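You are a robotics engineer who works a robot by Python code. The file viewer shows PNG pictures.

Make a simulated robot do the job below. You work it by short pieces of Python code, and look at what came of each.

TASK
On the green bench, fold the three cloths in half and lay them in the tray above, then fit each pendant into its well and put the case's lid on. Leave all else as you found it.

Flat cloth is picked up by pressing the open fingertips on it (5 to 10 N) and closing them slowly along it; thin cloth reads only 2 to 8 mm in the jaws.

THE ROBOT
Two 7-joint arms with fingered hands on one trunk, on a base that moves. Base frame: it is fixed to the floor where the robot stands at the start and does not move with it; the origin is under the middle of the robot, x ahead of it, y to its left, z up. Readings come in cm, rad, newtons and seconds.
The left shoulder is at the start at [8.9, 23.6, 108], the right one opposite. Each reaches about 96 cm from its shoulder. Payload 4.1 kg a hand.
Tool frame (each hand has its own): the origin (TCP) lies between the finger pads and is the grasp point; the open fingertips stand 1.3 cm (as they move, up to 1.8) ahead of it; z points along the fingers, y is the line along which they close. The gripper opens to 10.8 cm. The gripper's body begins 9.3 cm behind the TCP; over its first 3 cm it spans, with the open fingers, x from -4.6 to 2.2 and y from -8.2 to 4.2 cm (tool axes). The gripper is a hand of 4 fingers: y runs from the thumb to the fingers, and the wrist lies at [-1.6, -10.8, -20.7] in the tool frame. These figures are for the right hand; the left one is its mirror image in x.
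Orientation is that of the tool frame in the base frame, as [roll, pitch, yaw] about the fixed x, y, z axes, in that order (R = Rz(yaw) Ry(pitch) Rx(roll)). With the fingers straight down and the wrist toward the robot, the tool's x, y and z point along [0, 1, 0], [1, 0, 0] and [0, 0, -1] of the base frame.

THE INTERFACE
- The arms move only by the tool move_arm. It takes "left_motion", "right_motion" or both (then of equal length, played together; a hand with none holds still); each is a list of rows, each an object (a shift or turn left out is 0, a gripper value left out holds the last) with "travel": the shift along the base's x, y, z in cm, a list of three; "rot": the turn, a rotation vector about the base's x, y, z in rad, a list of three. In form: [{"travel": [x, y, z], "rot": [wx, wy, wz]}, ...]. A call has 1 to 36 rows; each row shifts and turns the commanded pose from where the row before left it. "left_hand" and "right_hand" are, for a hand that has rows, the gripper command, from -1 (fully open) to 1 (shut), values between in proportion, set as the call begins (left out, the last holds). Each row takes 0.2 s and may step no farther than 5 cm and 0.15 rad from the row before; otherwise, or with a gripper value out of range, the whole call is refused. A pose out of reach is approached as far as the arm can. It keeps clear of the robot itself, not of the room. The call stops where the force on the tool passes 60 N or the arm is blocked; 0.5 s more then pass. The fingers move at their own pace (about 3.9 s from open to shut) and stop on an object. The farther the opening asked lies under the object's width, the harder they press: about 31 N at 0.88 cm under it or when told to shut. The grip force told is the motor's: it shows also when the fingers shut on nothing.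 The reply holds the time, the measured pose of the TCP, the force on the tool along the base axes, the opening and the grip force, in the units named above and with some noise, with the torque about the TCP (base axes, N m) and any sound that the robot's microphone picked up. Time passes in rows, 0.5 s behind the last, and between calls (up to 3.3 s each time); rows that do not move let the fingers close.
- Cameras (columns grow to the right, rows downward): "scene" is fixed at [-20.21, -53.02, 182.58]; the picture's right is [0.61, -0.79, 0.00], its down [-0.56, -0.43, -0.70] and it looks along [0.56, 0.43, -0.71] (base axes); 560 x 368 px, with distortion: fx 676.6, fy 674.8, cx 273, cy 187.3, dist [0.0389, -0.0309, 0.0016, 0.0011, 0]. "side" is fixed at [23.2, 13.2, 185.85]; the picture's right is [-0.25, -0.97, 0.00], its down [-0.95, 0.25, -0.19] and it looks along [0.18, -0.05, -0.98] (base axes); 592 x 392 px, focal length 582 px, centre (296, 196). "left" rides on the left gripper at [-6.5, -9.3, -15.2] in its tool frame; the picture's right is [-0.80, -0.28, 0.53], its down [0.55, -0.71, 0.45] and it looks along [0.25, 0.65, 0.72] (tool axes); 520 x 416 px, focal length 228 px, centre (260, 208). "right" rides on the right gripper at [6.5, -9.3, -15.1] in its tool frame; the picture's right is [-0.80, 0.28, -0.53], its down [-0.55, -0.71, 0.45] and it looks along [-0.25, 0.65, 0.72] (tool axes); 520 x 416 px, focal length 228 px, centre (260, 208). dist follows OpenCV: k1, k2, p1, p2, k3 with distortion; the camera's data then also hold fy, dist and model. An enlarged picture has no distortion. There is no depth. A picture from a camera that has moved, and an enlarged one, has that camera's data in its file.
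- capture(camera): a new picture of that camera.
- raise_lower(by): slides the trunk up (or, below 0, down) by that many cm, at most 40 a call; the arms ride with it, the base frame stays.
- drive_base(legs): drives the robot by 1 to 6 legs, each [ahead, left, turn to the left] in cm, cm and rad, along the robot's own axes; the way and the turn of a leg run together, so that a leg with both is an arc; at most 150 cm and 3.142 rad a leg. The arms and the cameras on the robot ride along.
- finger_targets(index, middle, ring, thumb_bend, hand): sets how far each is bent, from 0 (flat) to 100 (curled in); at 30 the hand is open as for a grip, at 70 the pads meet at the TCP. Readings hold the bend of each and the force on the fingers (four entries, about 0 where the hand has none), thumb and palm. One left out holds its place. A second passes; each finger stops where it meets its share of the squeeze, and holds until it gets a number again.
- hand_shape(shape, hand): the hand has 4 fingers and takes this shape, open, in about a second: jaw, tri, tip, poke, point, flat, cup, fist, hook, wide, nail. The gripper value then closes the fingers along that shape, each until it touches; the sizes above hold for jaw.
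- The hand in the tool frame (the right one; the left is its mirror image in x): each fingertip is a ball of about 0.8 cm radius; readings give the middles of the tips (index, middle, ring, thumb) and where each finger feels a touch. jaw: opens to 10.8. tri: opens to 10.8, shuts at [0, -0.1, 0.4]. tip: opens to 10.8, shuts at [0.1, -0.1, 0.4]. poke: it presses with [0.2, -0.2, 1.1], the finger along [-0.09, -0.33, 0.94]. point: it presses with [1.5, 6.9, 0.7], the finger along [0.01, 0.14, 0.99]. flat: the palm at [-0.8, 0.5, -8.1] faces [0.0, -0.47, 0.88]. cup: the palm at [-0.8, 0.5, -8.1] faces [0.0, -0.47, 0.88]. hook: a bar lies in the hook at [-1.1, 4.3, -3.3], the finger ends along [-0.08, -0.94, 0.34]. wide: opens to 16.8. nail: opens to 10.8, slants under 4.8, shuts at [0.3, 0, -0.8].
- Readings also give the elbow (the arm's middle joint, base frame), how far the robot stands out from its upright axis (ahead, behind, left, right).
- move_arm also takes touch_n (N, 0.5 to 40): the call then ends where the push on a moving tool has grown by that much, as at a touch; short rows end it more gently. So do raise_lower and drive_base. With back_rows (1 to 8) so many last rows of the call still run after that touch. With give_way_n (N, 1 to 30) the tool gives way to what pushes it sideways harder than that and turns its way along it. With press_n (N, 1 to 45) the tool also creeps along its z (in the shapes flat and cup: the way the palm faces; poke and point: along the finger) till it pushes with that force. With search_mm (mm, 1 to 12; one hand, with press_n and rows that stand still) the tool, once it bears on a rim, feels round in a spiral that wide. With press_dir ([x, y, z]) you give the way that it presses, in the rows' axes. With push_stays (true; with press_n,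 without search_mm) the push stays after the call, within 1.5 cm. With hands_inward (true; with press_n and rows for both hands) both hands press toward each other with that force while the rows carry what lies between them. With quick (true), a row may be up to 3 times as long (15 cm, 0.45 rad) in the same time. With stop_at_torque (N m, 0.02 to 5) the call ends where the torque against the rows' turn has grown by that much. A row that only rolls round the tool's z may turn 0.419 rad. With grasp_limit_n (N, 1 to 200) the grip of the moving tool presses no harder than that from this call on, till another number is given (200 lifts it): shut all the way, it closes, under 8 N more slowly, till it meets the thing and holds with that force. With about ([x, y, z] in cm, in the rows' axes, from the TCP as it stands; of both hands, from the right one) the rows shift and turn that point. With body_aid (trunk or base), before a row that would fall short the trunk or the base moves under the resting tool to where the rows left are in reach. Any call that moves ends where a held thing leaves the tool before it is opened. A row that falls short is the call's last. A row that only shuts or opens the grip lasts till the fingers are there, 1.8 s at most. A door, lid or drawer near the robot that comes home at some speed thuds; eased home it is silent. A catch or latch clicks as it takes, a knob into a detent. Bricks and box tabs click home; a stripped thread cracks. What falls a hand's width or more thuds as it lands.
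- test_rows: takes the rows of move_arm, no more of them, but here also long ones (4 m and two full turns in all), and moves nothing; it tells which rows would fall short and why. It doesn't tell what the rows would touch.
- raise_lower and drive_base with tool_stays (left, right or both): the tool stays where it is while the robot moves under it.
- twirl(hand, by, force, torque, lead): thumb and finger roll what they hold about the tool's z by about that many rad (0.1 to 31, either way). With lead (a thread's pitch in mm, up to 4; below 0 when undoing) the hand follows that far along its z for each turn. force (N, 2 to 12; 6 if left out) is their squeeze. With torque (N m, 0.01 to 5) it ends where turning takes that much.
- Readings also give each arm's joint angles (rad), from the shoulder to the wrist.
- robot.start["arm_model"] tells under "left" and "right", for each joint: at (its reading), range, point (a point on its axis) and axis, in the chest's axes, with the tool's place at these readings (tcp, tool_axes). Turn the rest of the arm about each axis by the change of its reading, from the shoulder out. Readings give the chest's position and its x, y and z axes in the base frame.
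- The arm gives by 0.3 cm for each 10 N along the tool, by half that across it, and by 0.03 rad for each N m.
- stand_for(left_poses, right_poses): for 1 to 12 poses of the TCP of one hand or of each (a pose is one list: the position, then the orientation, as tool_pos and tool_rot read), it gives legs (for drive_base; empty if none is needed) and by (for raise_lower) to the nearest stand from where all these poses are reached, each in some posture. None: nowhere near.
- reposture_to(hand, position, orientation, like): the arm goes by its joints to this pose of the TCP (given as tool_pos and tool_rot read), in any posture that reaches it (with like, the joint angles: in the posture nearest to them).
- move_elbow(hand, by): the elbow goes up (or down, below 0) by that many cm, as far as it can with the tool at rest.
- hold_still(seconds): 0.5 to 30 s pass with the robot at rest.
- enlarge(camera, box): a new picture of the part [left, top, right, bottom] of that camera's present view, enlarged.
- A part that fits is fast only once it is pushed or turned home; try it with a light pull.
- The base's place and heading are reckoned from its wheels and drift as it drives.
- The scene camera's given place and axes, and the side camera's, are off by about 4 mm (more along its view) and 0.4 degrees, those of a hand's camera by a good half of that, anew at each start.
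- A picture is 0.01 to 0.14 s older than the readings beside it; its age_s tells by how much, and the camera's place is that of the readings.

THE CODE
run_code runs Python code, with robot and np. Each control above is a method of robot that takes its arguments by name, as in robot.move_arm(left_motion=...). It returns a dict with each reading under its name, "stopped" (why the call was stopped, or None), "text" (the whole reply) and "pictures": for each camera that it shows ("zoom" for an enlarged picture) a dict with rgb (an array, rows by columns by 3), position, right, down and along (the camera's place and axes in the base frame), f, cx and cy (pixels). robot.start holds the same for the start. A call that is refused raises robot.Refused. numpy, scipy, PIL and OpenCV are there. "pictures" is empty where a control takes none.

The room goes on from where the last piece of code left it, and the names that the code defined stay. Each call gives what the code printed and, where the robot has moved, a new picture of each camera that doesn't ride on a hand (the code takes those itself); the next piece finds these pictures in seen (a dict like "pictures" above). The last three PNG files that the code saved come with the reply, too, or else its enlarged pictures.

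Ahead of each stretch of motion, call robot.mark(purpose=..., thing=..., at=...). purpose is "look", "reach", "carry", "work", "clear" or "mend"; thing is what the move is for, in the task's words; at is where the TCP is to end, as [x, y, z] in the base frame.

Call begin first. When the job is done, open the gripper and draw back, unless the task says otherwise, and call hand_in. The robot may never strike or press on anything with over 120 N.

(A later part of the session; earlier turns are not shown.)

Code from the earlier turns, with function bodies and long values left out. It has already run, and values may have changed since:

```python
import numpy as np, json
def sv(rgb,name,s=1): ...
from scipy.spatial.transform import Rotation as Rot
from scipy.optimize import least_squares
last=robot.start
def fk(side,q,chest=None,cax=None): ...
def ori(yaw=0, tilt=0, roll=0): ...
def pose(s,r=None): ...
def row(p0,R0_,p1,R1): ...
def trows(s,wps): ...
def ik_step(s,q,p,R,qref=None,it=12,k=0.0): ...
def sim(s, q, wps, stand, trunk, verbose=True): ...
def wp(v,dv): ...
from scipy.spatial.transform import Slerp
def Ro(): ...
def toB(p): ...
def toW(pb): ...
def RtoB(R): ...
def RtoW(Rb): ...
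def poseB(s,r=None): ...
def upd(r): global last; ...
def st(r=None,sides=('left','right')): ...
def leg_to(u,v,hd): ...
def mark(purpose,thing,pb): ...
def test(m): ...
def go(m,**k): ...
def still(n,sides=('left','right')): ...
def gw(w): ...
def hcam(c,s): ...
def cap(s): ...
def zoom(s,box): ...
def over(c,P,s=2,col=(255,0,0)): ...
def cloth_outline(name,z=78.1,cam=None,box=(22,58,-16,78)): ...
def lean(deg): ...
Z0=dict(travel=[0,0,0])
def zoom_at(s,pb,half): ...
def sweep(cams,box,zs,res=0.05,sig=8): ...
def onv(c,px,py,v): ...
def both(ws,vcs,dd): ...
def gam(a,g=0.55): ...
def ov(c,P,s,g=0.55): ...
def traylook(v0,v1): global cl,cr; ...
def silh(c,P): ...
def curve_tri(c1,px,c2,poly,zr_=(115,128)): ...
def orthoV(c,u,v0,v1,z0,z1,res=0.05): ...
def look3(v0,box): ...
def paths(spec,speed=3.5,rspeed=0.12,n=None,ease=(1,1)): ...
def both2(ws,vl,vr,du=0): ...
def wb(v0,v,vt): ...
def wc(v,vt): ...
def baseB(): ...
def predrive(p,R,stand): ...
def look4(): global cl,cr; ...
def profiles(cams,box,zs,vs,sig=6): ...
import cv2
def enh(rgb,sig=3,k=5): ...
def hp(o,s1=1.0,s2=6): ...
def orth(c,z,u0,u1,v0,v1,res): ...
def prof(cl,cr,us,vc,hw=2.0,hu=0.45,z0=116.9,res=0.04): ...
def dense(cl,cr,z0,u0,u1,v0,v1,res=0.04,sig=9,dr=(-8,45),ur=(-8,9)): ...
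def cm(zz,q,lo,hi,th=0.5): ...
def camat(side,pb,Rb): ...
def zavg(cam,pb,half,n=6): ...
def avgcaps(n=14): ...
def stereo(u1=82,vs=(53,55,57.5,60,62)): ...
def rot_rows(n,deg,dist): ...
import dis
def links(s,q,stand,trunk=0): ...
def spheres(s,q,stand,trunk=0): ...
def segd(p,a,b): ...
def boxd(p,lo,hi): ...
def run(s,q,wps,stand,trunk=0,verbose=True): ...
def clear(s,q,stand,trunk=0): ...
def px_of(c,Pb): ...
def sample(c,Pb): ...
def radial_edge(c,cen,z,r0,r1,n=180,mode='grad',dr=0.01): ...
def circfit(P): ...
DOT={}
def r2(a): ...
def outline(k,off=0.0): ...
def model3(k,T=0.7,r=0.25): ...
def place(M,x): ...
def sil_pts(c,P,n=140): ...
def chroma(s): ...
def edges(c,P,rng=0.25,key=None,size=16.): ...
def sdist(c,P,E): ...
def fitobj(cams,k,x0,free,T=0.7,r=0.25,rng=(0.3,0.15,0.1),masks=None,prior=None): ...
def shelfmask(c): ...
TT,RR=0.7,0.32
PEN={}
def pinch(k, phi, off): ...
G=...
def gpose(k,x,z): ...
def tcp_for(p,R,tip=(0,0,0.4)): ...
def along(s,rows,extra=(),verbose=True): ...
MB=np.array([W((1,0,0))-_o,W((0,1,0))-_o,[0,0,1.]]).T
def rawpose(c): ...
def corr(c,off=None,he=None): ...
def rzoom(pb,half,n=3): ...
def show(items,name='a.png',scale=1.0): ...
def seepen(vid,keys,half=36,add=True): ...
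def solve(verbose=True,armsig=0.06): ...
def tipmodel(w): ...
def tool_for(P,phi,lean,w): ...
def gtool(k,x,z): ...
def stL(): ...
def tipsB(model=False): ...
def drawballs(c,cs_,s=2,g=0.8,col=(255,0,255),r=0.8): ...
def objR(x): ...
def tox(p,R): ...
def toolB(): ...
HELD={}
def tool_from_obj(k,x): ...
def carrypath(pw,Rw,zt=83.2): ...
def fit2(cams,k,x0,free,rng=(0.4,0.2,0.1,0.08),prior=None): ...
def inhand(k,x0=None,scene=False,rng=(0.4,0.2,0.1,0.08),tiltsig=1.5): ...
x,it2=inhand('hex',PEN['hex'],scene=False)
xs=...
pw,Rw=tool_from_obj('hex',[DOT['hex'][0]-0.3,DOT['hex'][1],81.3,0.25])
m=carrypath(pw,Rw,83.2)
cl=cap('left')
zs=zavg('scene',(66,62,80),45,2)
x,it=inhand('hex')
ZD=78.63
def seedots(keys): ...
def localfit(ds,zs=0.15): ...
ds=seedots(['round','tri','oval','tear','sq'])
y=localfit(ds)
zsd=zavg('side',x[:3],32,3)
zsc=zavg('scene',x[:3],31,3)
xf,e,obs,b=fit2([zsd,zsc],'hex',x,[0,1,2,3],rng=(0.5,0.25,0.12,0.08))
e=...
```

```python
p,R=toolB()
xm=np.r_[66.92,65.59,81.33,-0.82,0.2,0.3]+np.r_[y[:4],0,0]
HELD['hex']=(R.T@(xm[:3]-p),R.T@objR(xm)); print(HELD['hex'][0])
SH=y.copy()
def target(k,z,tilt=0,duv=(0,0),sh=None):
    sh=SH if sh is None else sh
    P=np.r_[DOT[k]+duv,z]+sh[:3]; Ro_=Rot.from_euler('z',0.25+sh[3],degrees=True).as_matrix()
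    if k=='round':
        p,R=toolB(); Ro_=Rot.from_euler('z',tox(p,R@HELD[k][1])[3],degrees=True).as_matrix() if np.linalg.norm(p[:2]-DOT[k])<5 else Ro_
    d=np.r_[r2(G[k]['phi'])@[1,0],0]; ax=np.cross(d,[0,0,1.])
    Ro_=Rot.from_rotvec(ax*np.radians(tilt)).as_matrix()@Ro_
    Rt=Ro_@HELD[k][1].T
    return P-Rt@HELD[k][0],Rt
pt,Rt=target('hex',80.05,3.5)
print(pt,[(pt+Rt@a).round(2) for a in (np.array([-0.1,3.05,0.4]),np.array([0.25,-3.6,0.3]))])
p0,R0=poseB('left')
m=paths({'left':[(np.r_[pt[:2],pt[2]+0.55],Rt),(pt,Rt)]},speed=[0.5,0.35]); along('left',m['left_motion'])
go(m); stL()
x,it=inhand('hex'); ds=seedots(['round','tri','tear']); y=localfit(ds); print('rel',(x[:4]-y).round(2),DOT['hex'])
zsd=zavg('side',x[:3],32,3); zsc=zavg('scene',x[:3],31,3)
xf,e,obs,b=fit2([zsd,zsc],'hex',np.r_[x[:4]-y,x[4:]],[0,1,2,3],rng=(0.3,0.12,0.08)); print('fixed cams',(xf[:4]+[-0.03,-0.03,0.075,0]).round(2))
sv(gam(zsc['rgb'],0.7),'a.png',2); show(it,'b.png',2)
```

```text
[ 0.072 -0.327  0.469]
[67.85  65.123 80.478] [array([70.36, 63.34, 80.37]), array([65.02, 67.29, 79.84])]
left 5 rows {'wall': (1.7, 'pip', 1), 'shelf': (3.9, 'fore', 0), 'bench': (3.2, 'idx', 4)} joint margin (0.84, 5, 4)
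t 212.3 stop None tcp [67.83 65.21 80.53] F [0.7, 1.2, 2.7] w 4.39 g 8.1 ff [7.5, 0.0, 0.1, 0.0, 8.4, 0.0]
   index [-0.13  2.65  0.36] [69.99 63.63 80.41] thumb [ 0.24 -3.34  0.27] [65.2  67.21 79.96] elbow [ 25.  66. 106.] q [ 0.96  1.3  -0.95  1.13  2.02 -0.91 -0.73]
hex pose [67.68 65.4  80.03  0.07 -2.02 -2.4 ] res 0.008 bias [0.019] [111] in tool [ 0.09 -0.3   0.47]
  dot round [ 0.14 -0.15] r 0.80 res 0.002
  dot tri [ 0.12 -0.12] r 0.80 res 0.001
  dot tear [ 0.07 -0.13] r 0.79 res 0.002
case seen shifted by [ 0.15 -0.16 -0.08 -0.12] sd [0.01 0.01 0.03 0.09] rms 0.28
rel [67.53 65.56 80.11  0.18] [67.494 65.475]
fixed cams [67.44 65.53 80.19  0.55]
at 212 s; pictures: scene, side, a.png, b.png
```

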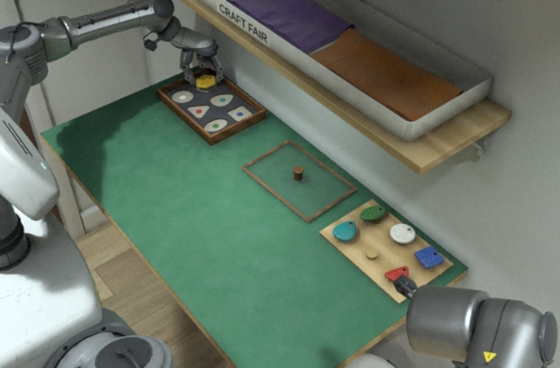

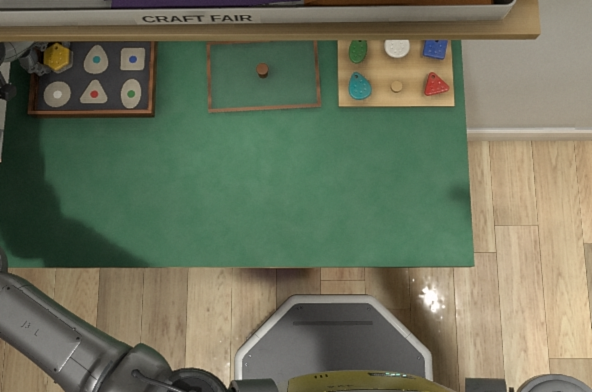

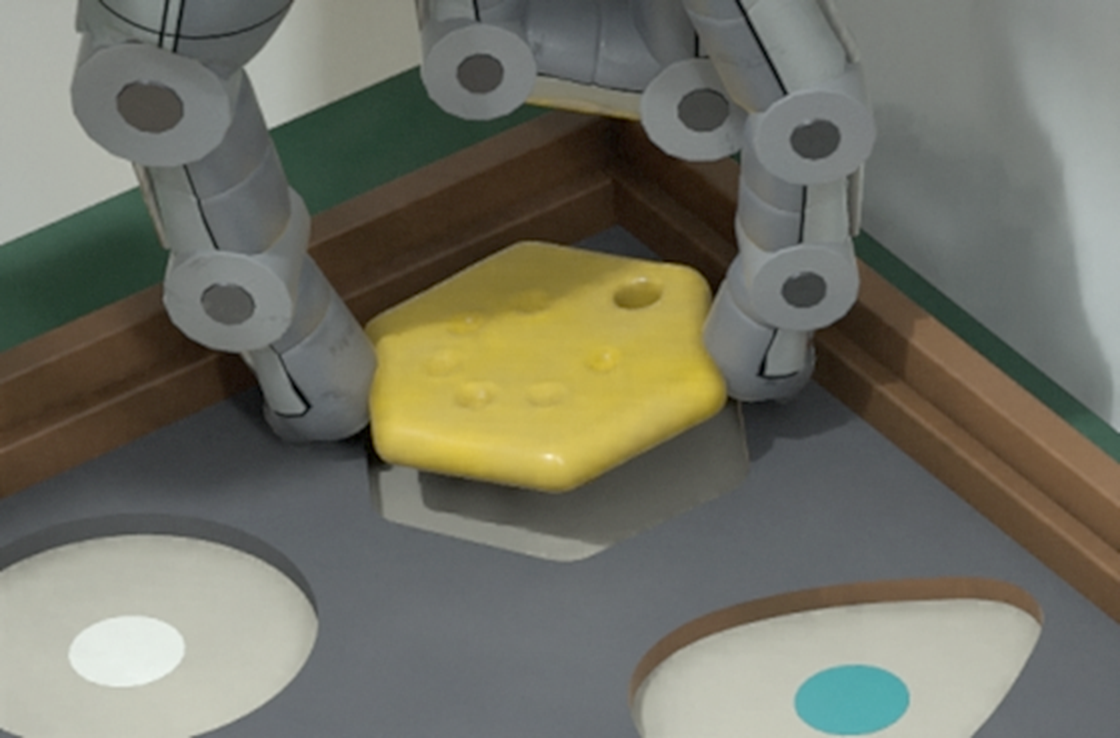

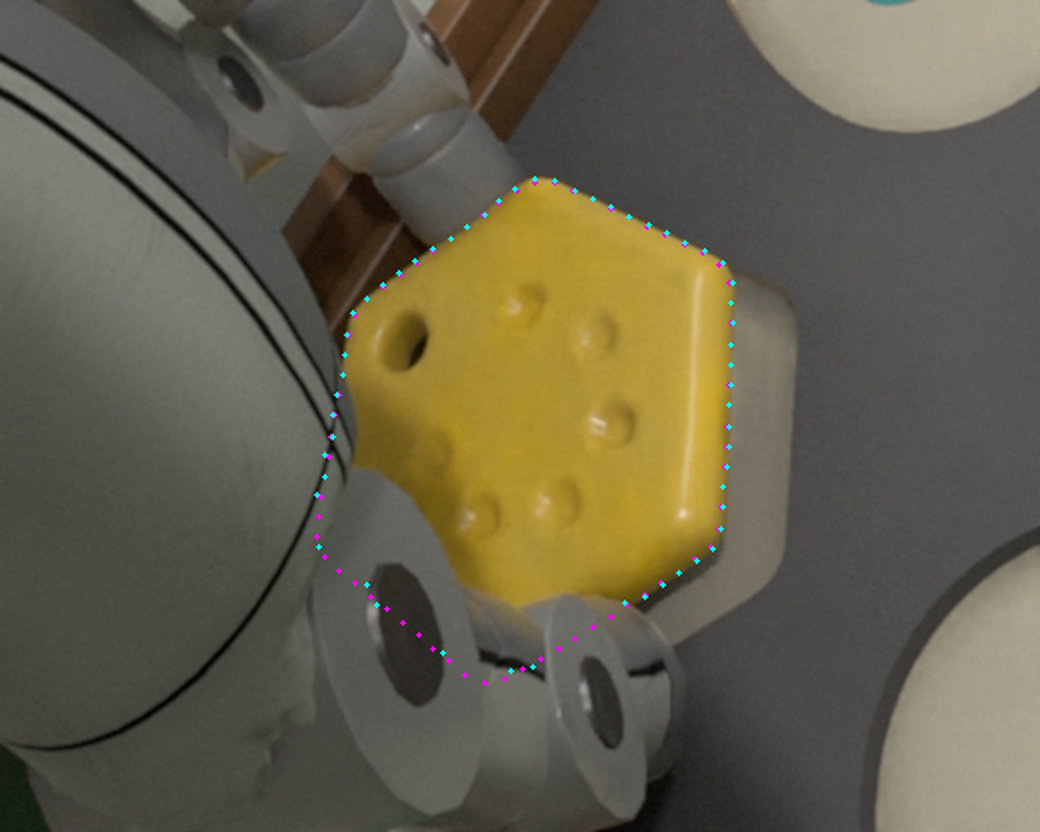

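```python
mark('clear','yellow pendant',poseB('left')[0]+[0,0,2.5])
go({'left_motion':[Z0,Z0]},left_hand=gw(5.6)); stL()
zsd=zavg('side',[*DOT['hex'],79],32,3); zsc=zavg('scene',[*DOT['hex'],79],31,3)
xf,e,obs,b=fit2([zsd,zsc],'hex',[*DOT['hex'],78.95,0.25],[0,1,2,3],rng=(0.3,0.12,0.08)); print('fixed cams',(xf[:4]+[-0.03,-0.03,0.075,0]).round(2),e)
sv(gam(zsc['rgb'],0.7),'a.png',2); sv(gam(zsd['rgb'],0.7),'b.png',2)
z=rzoom([*DOT['hex'],79],56); sv(gam(z['rgb'].astype(np.uint8),0.7),'c.png',2)
```

```text
t 214.0 stop None tcp [67.85 65.18 80.56] F [0.6, 0.3, 2.8] w 5.64 g 8.3 ff [0.0, 0.1, 0.0, 0.0, 0.8, 0.0]
   index [-0.04  3.29  0.45] [70.6  63.33 80.4 ] thumb [ 0.3  -3.69  0.28] [64.95 67.42 79.95] elbow [ 25.  66. 106.] q [ 0.96  1.29 -0.95  1.13  2.02 -0.91 -0.72]
fixed cams [67.53 65.4  79.04 -0.25] 0.011362565938381176
at 214 s; pictures: scene, side, a.png, b.png, c.png
```

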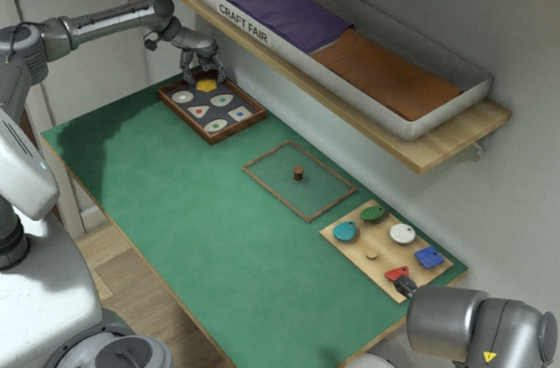

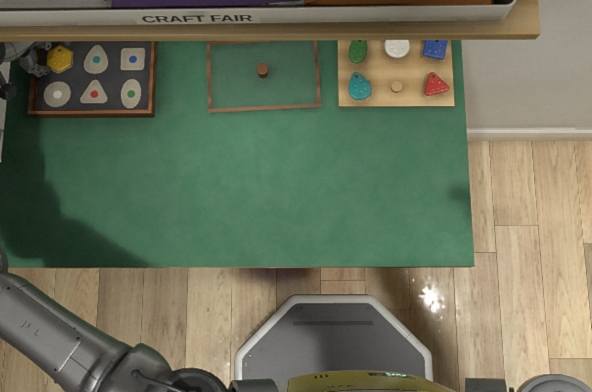

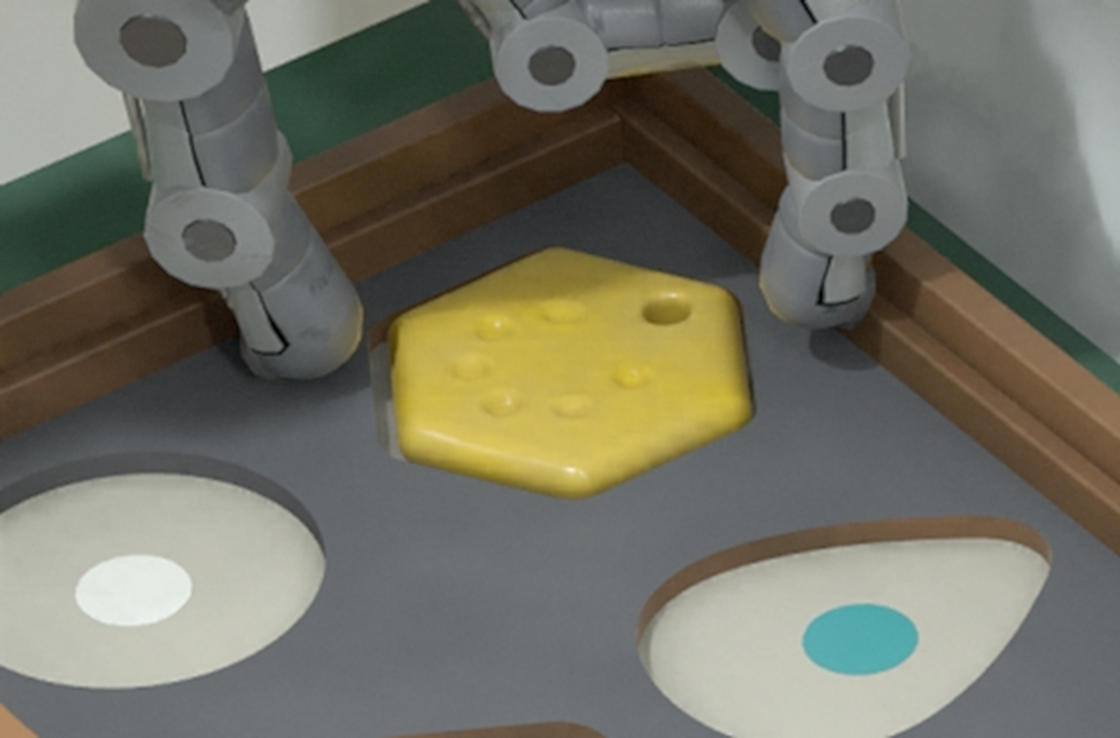

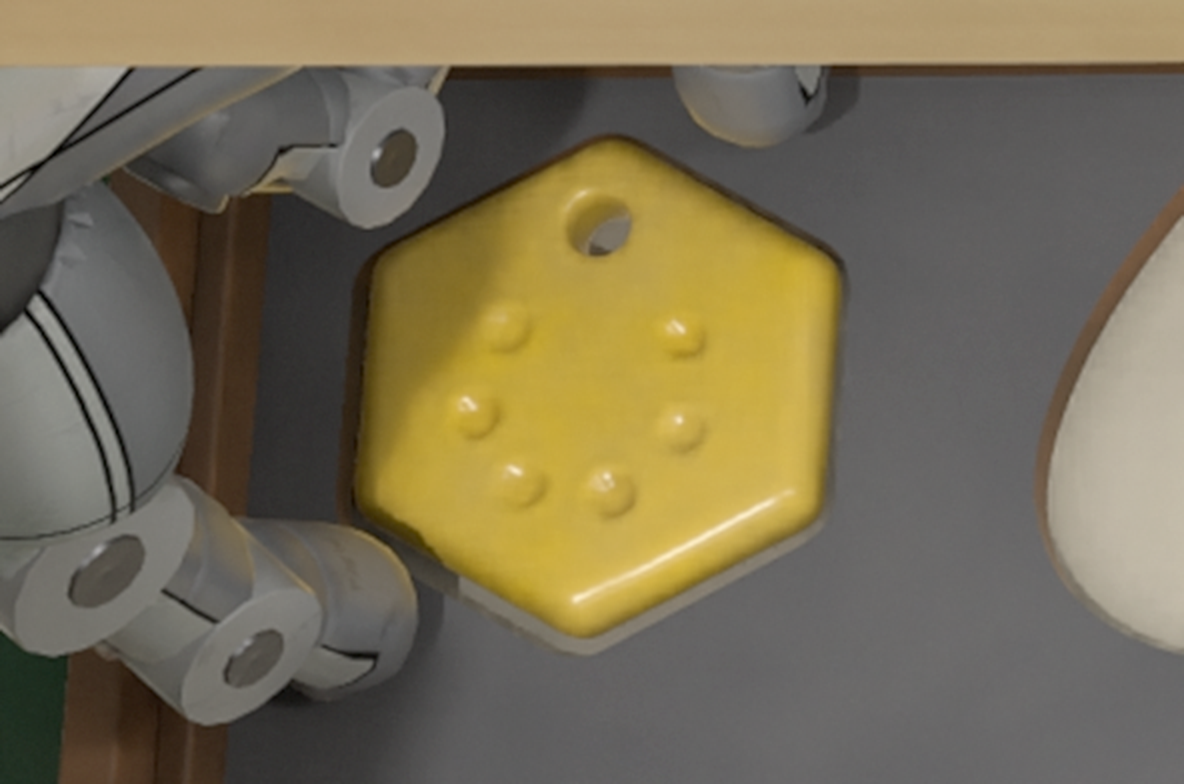

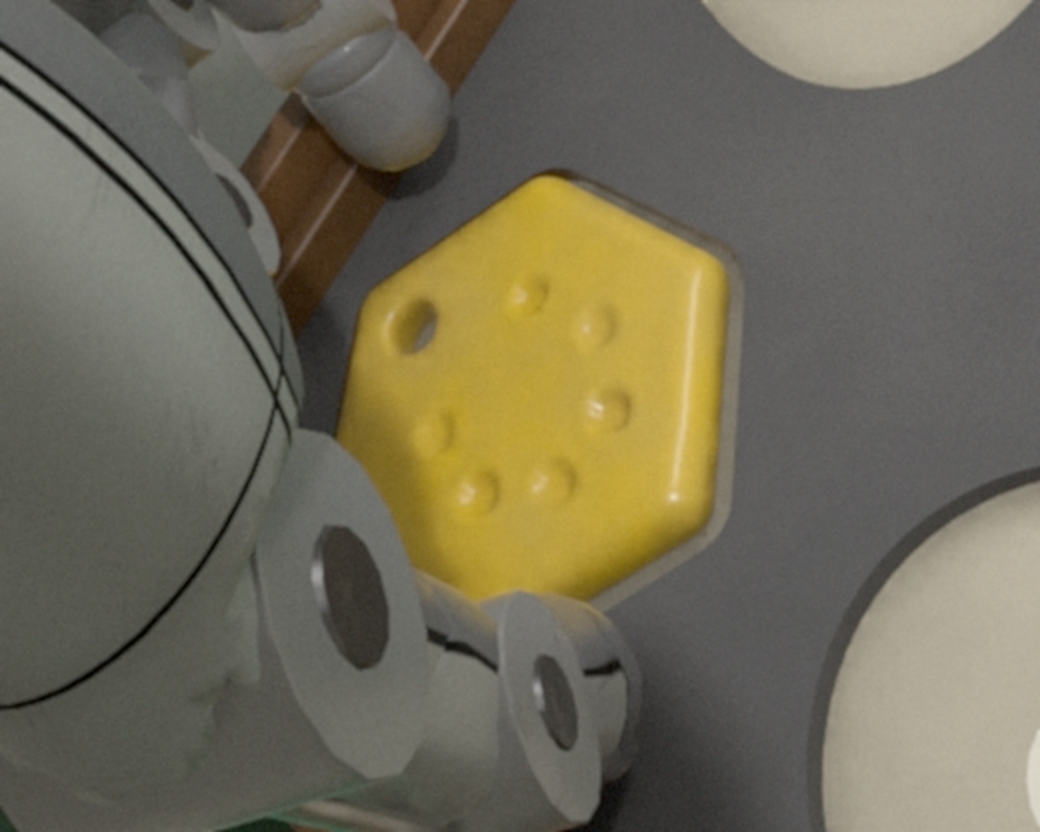

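```python
def tipmodel(w):
    xt=np.interp(w,[0.6,3,4.5,7,10.4],[-0.05,0.08,0.26,0.53,0.7]); zt=np.interp(w,[0.6,3,4.5,10.4],[0.43,0.32,0.29,0.26])
    return np.array([-0.08,w/2+0.8-0.15,0.41]),np.array([xt,-w/2-0.8-0.15,zt])
def transit(p1,R1,zt=83.0,up=1.5,down=2.0):
    p0,R0=poseB('left'); sl=Slerp([0,1],Rot.from_matrix(np.array([R0,R1])))
    f_=lambda t,z:(np.r_[(p0+(p1-p0)*t)[:2],z],sl(t).as_matrix())
    wp_=[(p0+[0,0,up],R0),f_(0.06,zt-0.15),f_(0.5,zt),f_(0.95,zt-0.1),(p1+[0,0,down],R1),(p1,R1)]
    return paths({'left':wp_},speed=[1.1,2.5,4.6,4.6,2.2,0.85])
def minz(m):
    p,R=poseB('left'); out=[]
    for r in m['left_motion']:
        p=p+MB.T@np.array(r['travel']); out.append(p.round(1).tolist())
    return out
def safe(m,lim=0.8):
    w_=along('left',m['left_motion']); 
    return all(v[0]>=lim for k,v in w_.items() if k!='bench') and len(m['left_motion'])<=36
k='tear'; p1,R1=gtool(k,PEN[k],79.55)
m=transit(p1,R1); print(minz(m))
if safe(m):
    mark('reach','teal pendant',p1); go(m,left_hand=gw(G[k]['w']+1.1)); stL()
    x,it=inhand(k,PEN[k]); print('seen minus fixed',(x[:4]-PEN[k]).round(2), 'wanted in tool',(R1.T@(PEN[k][:3]-p1)).round(2))
    show(it,'a.png',1.5); zs=zavg('scene',PEN[k][:3],40,2); sv(drawballs(zs,tipsB()),'b.png',1)
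```

```text
[[67.8, 65.2, 81.1], [67.8, 65.2, 82.1], [67.6, 63.5, 82.7], [67.3, 60.6, 82.9], [66.9, 57.2, 82.9], [66.4, 53.2, 82.9], [65.9, 48.8, 83.0], [65.3, 44.2, 83.0], [64.8, 39.7, 83.0], [64.3, 35.4, 83.0], [63.8, 31.0, 83.0], [63.2, 26.3, 83.0], [62.7, 21.7, 83.0], [62.1, 17.3, 83.0], [61.7, 13.3, 82.9], [61.3, 10.2, 82.9], [61.0, 7.7, 82.6], [60.8, 6.4, 81.8], [60.8, 6.4, 81.1], [60.8, 6.4, 80.3], [60.8, 6.4, 79.9]]
left 21 rows {'wall': (1.7, 'idx', 0), 'shelf': (3.3, 'fore', 2), 'bench': (2.0, 'idx', 20)} joint margin (0.65, 4, 12)
t 219.1 stop None tcp [61.04  6.39 79.81] F [1.3, -0.5, 1.2] w 5.75 g 0.0 ff [0.0, 0.1, 0.1, 0.0, 0.1, 0.0]
   index [0.03 3.58 0.39] [61.75  2.88 79.43] thumb [ 0.36 -3.69  0.28] [60.73 10.08 79.55] elbow [ 41.  46. 103.] q [ 1.3   0.69 -1.27  1.74  1.42 -0.86 -0.1 ]
tear pose [61.6   6.54 79.45 13.44  1.25 -3.1 ] res 0.008 bias [-0.026] [110] in tool [ 0.55 -0.1   0.4 ]
seen minus fixed [ 0.   -0.01  0.   -1.71] wanted in tool [ 0.56 -0.04  0.48]
at 219 s; pictures: scene, side, a.png, b.png
```

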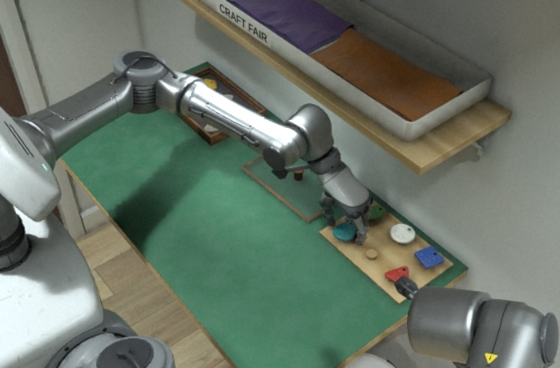

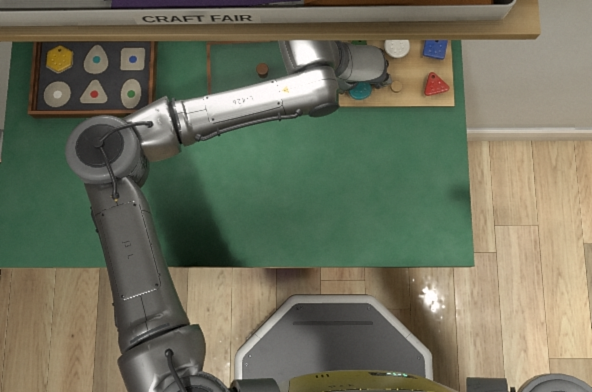

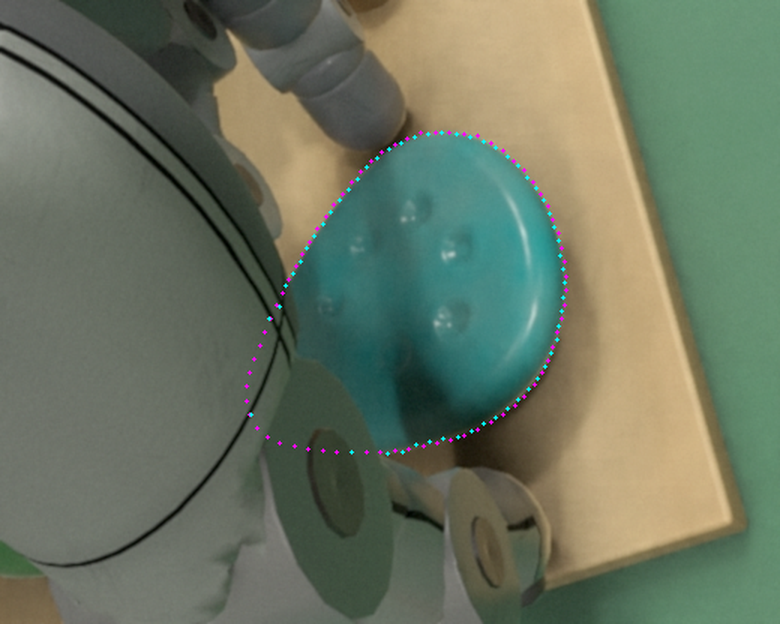

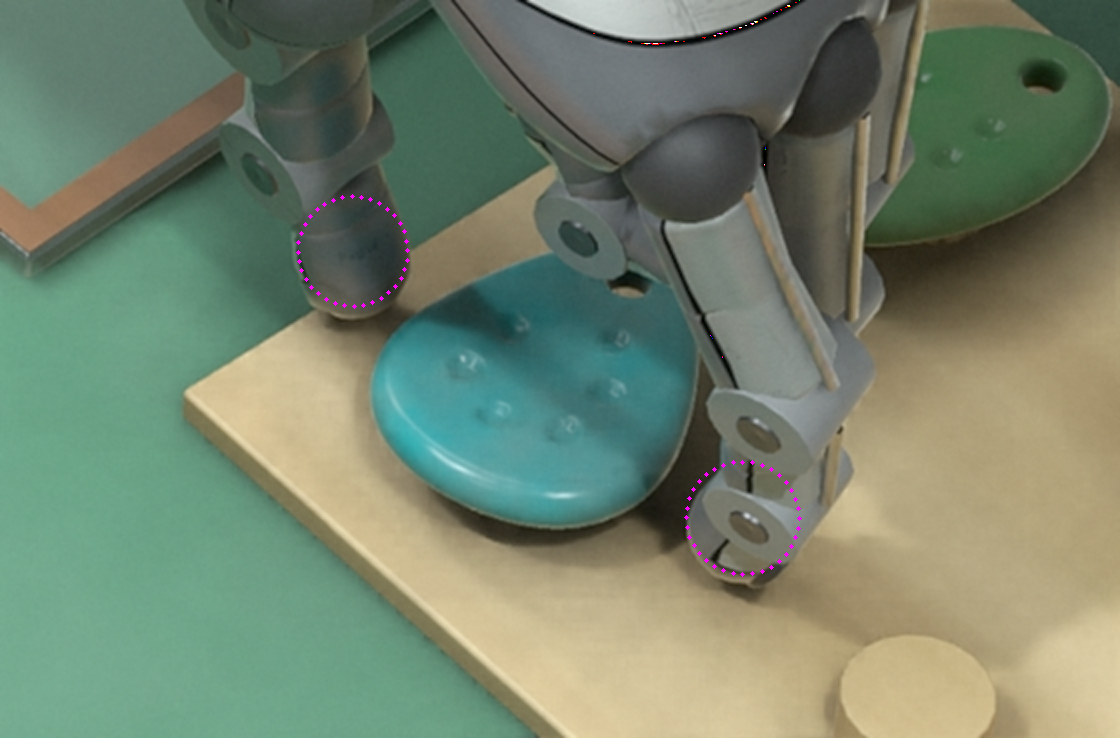

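```python
print({k:(g['phi'],g['mid'].round(2),round(g['w'],2)) for k,g in G.items()}); print(PEN)
print(R1, poseB('left')[1]); print(p1)
print(ori(-48,0,5)); print(tool_for([0,0,0],-48,5,4.58))
```

```text
{'hex': (-40, array([ 0., -0.]), np.float64(5.06)), 'tri': (-60, array([-0.26,  0.45]), np.float64(4.54)), 'tear': (-63, array([-0.47,  0.15]), np.float64(4.58)), 'oval': (-84, array([ 0., -0.]), np.float64(3.61)), 'round': (-45, array([ 0., -0.]), np.float64(4.99)), 'sq': (-45, array([-0.,  0.]), np.float64(5.8))}
{'hex': array([61.604, -0.876, 79.45 ,  8.947]), 'tri': array([61.614, -8.323, 79.45 , 13.854]), 'tear': array([61.602,  6.55 , 79.45 , 15.152]), 'oval': array([ 69.066,   6.56 ,  79.45 , -11.09 ]), 'round': array([ 69.894,  -1.149,  79.45 , -13.   ]), 'sq': array([ 69.507,  -8.653,  79.45 , -12.548])}
[[ 0.98   0.186  0.068]
 [ 0.186 -0.983  0.013]
 [ 0.069  0.    -0.998]] [[ 0.981  0.183  0.069]
 [ 0.183 -0.983  0.011]
 [ 0.07   0.002 -0.998]]
[61.022  6.402 79.892]
[[ 0.989  0.129  0.065]
 [ 0.127 -0.991  0.032]
 [ 0.069 -0.023 -0.997]]
(array([-0.089, -0.169,  0.342]), array([[ 0.981,  0.183,  0.068],
       [ 0.183, -0.983,  0.012],
       [ 0.069,  0.   , -0.998]]))
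at 219 s; pictures: none, as the robot has not moved
```

```python
import types
def gl(fn):
    s=set()
    def walk(co):
        for ins in dis.get_instructions(co):
            if ins.opname=='LOAD_GLOBAL': s.add(ins.argval)
        for c in co.co_consts:
            if isinstance(c,types.CodeType): walk(c)
    walk(fn.__code__); return s
used={}
for nm,fn in list(globals().items()):
    if isinstance(fn,types.FunctionType) and fn.__module__==gl.__module__:
        for g_ in gl(fn):
            if g_ in globals() and not callable(globals()[g_]) and not isinstance(globals()[g_],types.ModuleType): used.setdefault(g_,[]).append(nm)
print(used)
R0=np.array([[0,1,0],[1,0,0],[0,0,-1.]])
print(ori(-50,0,20),ori(-50,20,0))
_RDOWN=R0.copy()
def ori2(yaw=0,tilt=0,roll=0):
    return Rot.from_euler('z',yaw,degrees=True).as_matrix()@Rot.from_euler('y',-tilt,degrees=True).as_matrix()@Rot.from_euler('x',roll,degrees=True).as_matrix()@_RDOWN
print(np.abs(ori2(-50,7,20)-ori(-50,7,20)).max(),np.abs(ori2(-50,0,20)-ori(-50,0,20)).max(),np.abs(ori2(-50,20,0)-ori(-50,20,0)).max())
```

```text
{'D': ['fix'], 'RB': ['B', 'W', 'trows', 'RtoB', 'RtoW', 'hcam'], 'C': ['Bz'], 'AM': ['fk'], 'R0': ['ori', 'st'], 'last': ['pose', 'st', 'leg_to', 'baseB', 'along', 'stL', 'tipsB'], 'LIM': ['ik_step', 'sim', 'run', 'along'], 'OFF': ['Ro', 'toB', 'toW', 'leg_to', 'baseB', 'corr', 'solve'], 'TH': ['leg_to', 'baseB'], 'robot': ['mark', 'test', 'go', 'cap', 'zoom', 'rzoom', 'toolB', 'seedots'], 'cl': ['traylook', 'look4'], 'cr': ['traylook', 'look4'], 'du': ['rot_rows'], 'HS': ['outline', 'pinch'], 'NV': ['outline', 'pinch'], 'LEAN': ['gpose', 'gtool'], 'G': ['gpose', 'gtool', 'target'], 'CR': ['corr', 'toolB'], 'HE': ['corr', 'solve'], 'MB': ['corr', 'solve', 'localfit', 'minz'], 'TT': ['show', 'seepen',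 'fit2'], 'RR': ['show', 'seepen', 'fit2'], 'PEN': ['seepen'], 'OBS': ['seepen', 'solve'], 'CT': ['toolB'], 'HELD': ['inhand', 'tool_from_obj', 'target'], 'ZD': ['seedots'], 'DOT': ['seedots', 'target'], 'SH': ['target']}
[[ 0.72   0.643  0.262]
 [ 0.604 -0.766  0.22 ]
 [ 0.342  0.    -0.94 ]] [[ 0.766  0.604  0.22 ]
 [ 0.643 -0.72  -0.262]
 [ 0.     0.342 -0.94 ]]
0.0 0.0 0.0
at 219 s; pictures: none, as the robot has not moved
```

```python
ori=ori2
k='tear'; p1,R1=gtool(k,PEN[k],79.55)
m=paths({'left':[(p1,R1)]},n=6)
if safe(m):
    mark('mend','teal pendant',p1); go(m); stL()
    x,it=inhand(k,PEN[k],tiltsig=0.2); print('seen minus fixed',(x[:4]-PEN[k]).round(2), 'wanted in tool',(R1.T@(PEN[k][:3]-p1)).round(2))
    if np.linalg.norm((HELD[k][0]-R1.T@(PEN[k][:3]-p1)))<0.25:
        mark('reach','teal pendant',p1)
        go({'left_motion':[Z0]},left_hand=1,grasp_limit_n=8); stL(); print(last['left_touch'])
        x,it=inhand(k,PEN[k],scene=True)
    show(it[:1],'a.png',1.5); zs=zavg('scene',PEN[k][:3],40,2); sv(drawballs(zs,tipsB()),'b.png',1)
```

```text
left 6 rows {'bench': (2.0, 'idx', 0)} joint margin (0.64, 4, 5)
t 220.7 stop None tcp [61.16  6.39 79.96] F [1.3, 0.6, 1.2] w 5.75 g 0.1 ff [0.0, 0.0, 0.0, 0.1, 0.0, 0.0]
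   index [0.03 3.58 0.39] [63.75  3.9  79.67] thumb [ 0.36 -3.69  0.28] [58.82  9.26 79.61] elbow [ 40.  46. 100.] q [ 1.21  0.65 -1.28  1.89  0.8  -1.07  0.79]
tear pose [61.59  6.51 79.45 13.83  0.43 -2.67] res 0.013 bias [-0.02] [120] in tool [0.35 0.17 0.55]
seen minus fixed [-0.01 -0.04  0.   -1.32] wanted in tool [0.41 0.21 0.49]
t 222.4 stop None tcp [61.18  6.4  79.96] F [1.5, 0.3, 1.3] w 4.06 g 7.7 ff [7.3, 0.0, 0.1, 0.0, 7.3, 0.0]
   index [-0.09  2.59  0.35] [62.97  4.52 79.67] thumb [ 0.3  -3.16  0.3 ] [59.18  8.86 79.6 ] elbow [ 40.  46. 100.] q [ 1.21  0.65 -1.28  1.89  0.8  -1.07  0.79]
[[-0.04, 2.0, 0.4], None, None, [0.12, -2.5, 0.26]]
tear pose [61.54  6.58 79.45 17.    0.48 -1.96] res 0.009 bias [0.008 0.032] [100, 119] in tool [0.35 0.08 0.55]
at 222 s; pictures: scene, side, a.png, b.png
```

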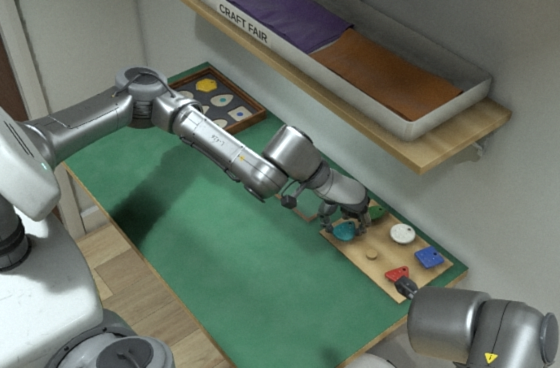

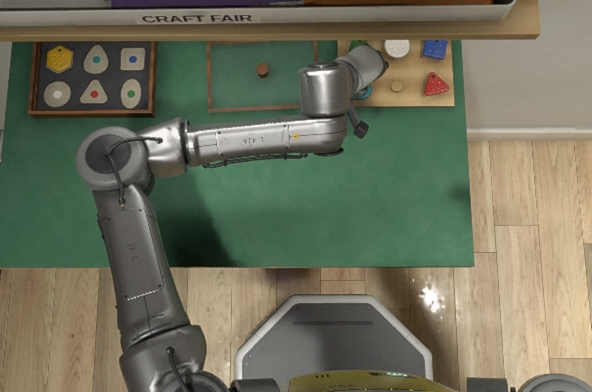

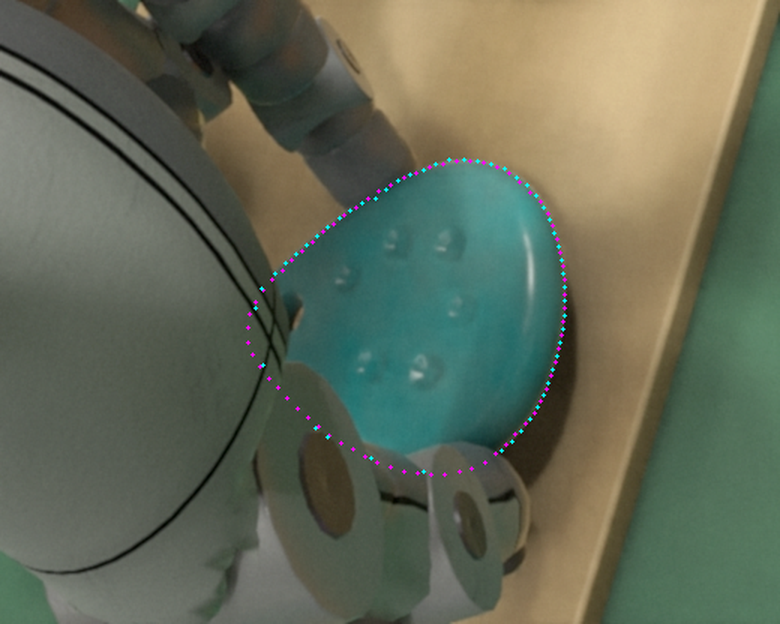

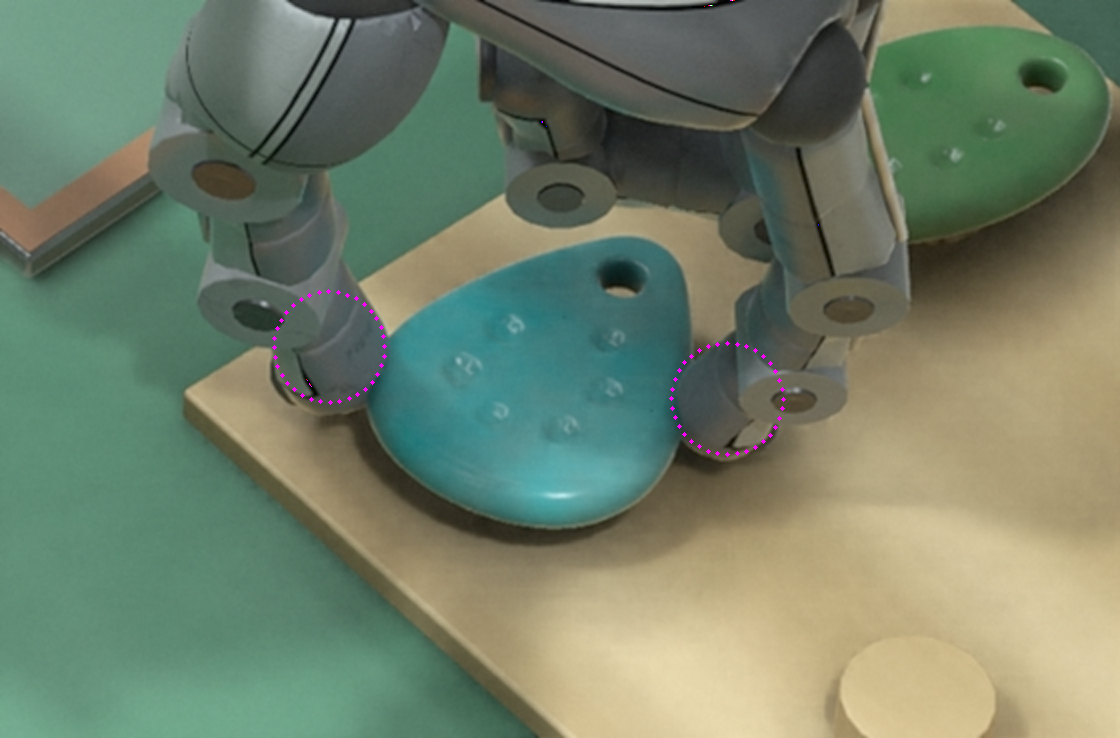

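```python
def pickfit(k):
    p,R=toolB()
    cams=[corr(rzoom(PEN[k][:3],56,4)),zavg('scene',PEN[k][:3],32,3)]
    x,e,obs,b=fit2(cams,k,PEN[k],[0,1,3] if k!='round' else [0,1])
    x[2]+=0.04
    HELD[k]=(R.T@(x[:3]-p),R.T@objR(x)); print('pinched',k,x[:4].round(2),'res %.3f'%e,b.round(3),'in tool',HELD[k][0].round(2))
    return x,[(c,k,x,E) for c,E,pc in obs]
def shifted(c,d):
    c=dict(c); c['position']=np.array(c['position'])+MB@np.array(d,float); return c
def wellfit(k,dots,x0=None,use=('hand','side','scene'),free=None):
    ds=seedots(dots); y=localfit(ds,0.1) if len(ds)>=2 else SH.copy()
    p,R=toolB()
    if x0 is None: x0=tox(p+R@HELD[k][0]-y[:3],R@HELD[k][1])
    cams=[]
    if 'hand' in use: cams.append(shifted(corr(rzoom(x0[:3]+y[:3],56,4)),-y[:3]))
    if 'side' in use: cams.append(zavg('side',x0[:3],32,3))
    if 'scene' in use: cams.append(shifted(zavg('scene',x0[:3],31,3),(0.04,0.075,0)))
    free=free or ([0,1,2,3,4,5] if k!='round' else [0,1,2,4,5])
    x,e,obs,b=fit2(cams,k,x0,free,rng=(0.35,0.18,0.1,0.08))
    print(k,'reckoned',np.round(x0,2),'\n   seen',x.round(2),'off well',(x[:2]-DOT[k]).round(2),'res %.3f'%e,b.round(3),[len(o[1]) for o in obs])
    return x,y,[(c,k,x,E) for c,E,pc in obs]
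def show3(it,name='a.png'):
    it=[(dict(c,rgb=cv2.copyMakeBorder(np.asarray(c['rgb'],np.float32),0,416-c['rgb'].shape[0],0,600-c['rgb'].shape[1],cv2.BORDER_CONSTANT)),k,x,E) for c,k,x,E in it]
    show(it,name,1)
k='tear'; x,it=pickfit(k)
SH=np.array([0.15,-0.16,-0.08,-0.1])
pt,Rt=target(k,80.05)
m=transit(pt,Rt,83.0,down=1.9)
if safe(m):
    mark('carry','teal pendant',pt); go(m); stL()
    x,y,it=wellfit(k,['tri','oval','sq','round']); show3(it)
```

```text
pinched tear [61.54  6.58 79.49 16.47] res 0.012 [0.007 0.004] in tool [0.35 0.09 0.51]
left 19 rows {'wall': (2.5, 'pip', 15), 'shelf': (2.1, 'fore', 14), 'bench': (2.7, 'idx', 0), 'brL': (4.5, 'j6', 15)} joint margin (0.56, 4, 5)
t 226.7 stop None tcp [67.18 58.13 80.34] F [0.9, -0.3, 0.9] w 3.98 g 7.8 ff [7.2, 0.0, 0.0, 0.0, 7.1, 0.0]
   index [-0.09  2.59  0.35] [68.39 55.83 80.04] thumb [ 0.3  -3.16  0.3 ] [65.94 61.05 80.  ] elbow [ 27.  64. 106.] q [ 1.03  1.23 -0.97  1.17  2.05 -1.1  -1.09]
  dot tri [ 0.12 -0.07] r 0.80 res 0.002
  dot oval [ 0.08 -0.04] r 0.80 res 0.002
  dot sq [ 0.03 -0.06] r 0.79 res 0.002
  dot round [ 0.15 -0.1 ] r 0.80 res 0.002
case seen shifted by [ 0.13 -0.1  -0.07 -0.3 ] sd [0.01 0.01 0.02 0.05] rms 0.39
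tear reckoned [67.46 58.31 79.93  0.43  0.22  0.24] 
   seen [67.35 58.34 80.08  0.85 -0.55 -0.98] off well [-0.18  0.07] res 0.010 [-0.034 -0.018 -0.028] [97, 98, 112]
at 227 s; pictures: scene, side, a.png
```

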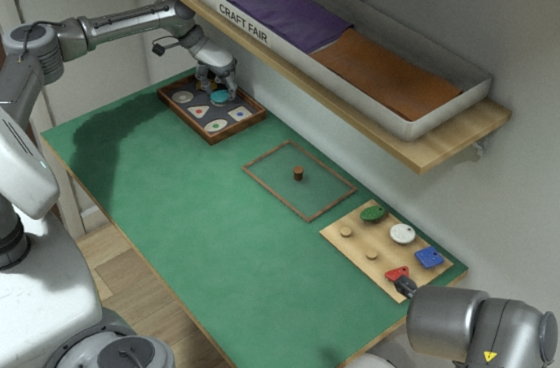

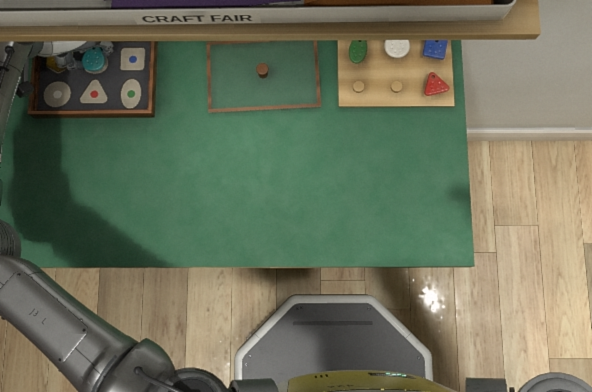

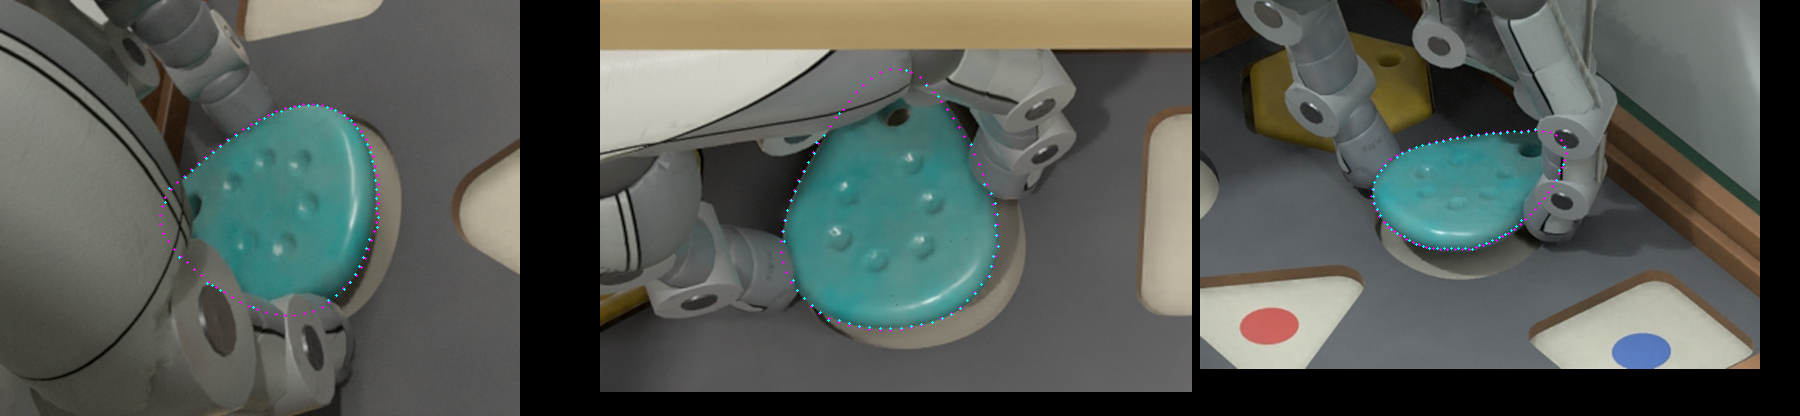

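```python
def nudge(d,yaw=0.0):
    return go({'left_motion':[{'travel':list(MB@np.array(d,float)),'rot':[0,0,float(np.radians(yaw))]}]})
def seated(k):
    cams=[zavg('side',[*DOT[k],79],32,3),shifted(zavg('scene',[*DOT[k],79],31,3),(0.04,0.075,0))]
    x,e,obs,b=fit2(cams,k,[*DOT[k],79.03,0.25],[0,1,2,3,4,5] if k!='round' else [0,1,2,4,5],rng=(0.35,0.18,0.1,0.08))
    print('seated?',k,x.round(2),'off well',(x[:2]-DOT[k]).round(2),'res %.3f'%e)
    z=corr(rzoom([*DOT[k],79],56,2))
    return x,[(z,None,None,None)]+[(c,k,x,None) for c,E,pc in obs]
nudge([0.16,-0.07,-0.03],-0.3); stL()
x,y,it=wellfit(k,['tri','oval','sq','round'])
if np.linalg.norm(x[:2]-DOT[k])<0.11:
    mark('clear','teal pendant',poseB('left')[0]+[0,0,2.5])
    go({'left_motion':[Z0,Z0]},left_hand=gw(G[k]['w']+0.7)); stL()
    x,it=seated(k)
show3(it)
```

```text
t 228.2 stop None tcp [67.44 57.94 80.36] F [0.6, -0.3, 1.6] w 3.98 g 7.8 ff [7.2, 0.0, 0.0, 0.0, 7.1, 0.0]
   index [-0.09  2.59  0.35] [68.63 55.64 80.06] thumb [ 0.3  -3.16  0.3 ] [66.21 60.86 80.02] elbow [ 28.  64. 106.] q [ 1.03  1.22 -0.97  1.16  2.05 -1.1  -1.09]
  dot tri [ 0.14 -0.1 ] r 0.80 res 0.002
  dot oval [ 0.12 -0.08] r 0.80 res 0.001
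  dot sq [ 0.08 -0.08] r 0.79 res 0.002
  dot round [ 0.15 -0.13] r 0.80 res 0.002
case seen shifted by [ 0.15 -0.13 -0.06 -0.12] sd [0.01 0.01 0.02 0.05] rms 0.35
tear reckoned [67.69 58.13 79.94  0.24  0.22  0.23] 
   seen [67.63 58.14 80.05  1.29  0.05 -0.27] off well [ 0.1  -0.12] res 0.010 [-0.009 -0.002  0.001] [99, 104, 115]
at 228 s; pictures: scene, side, a.png
```

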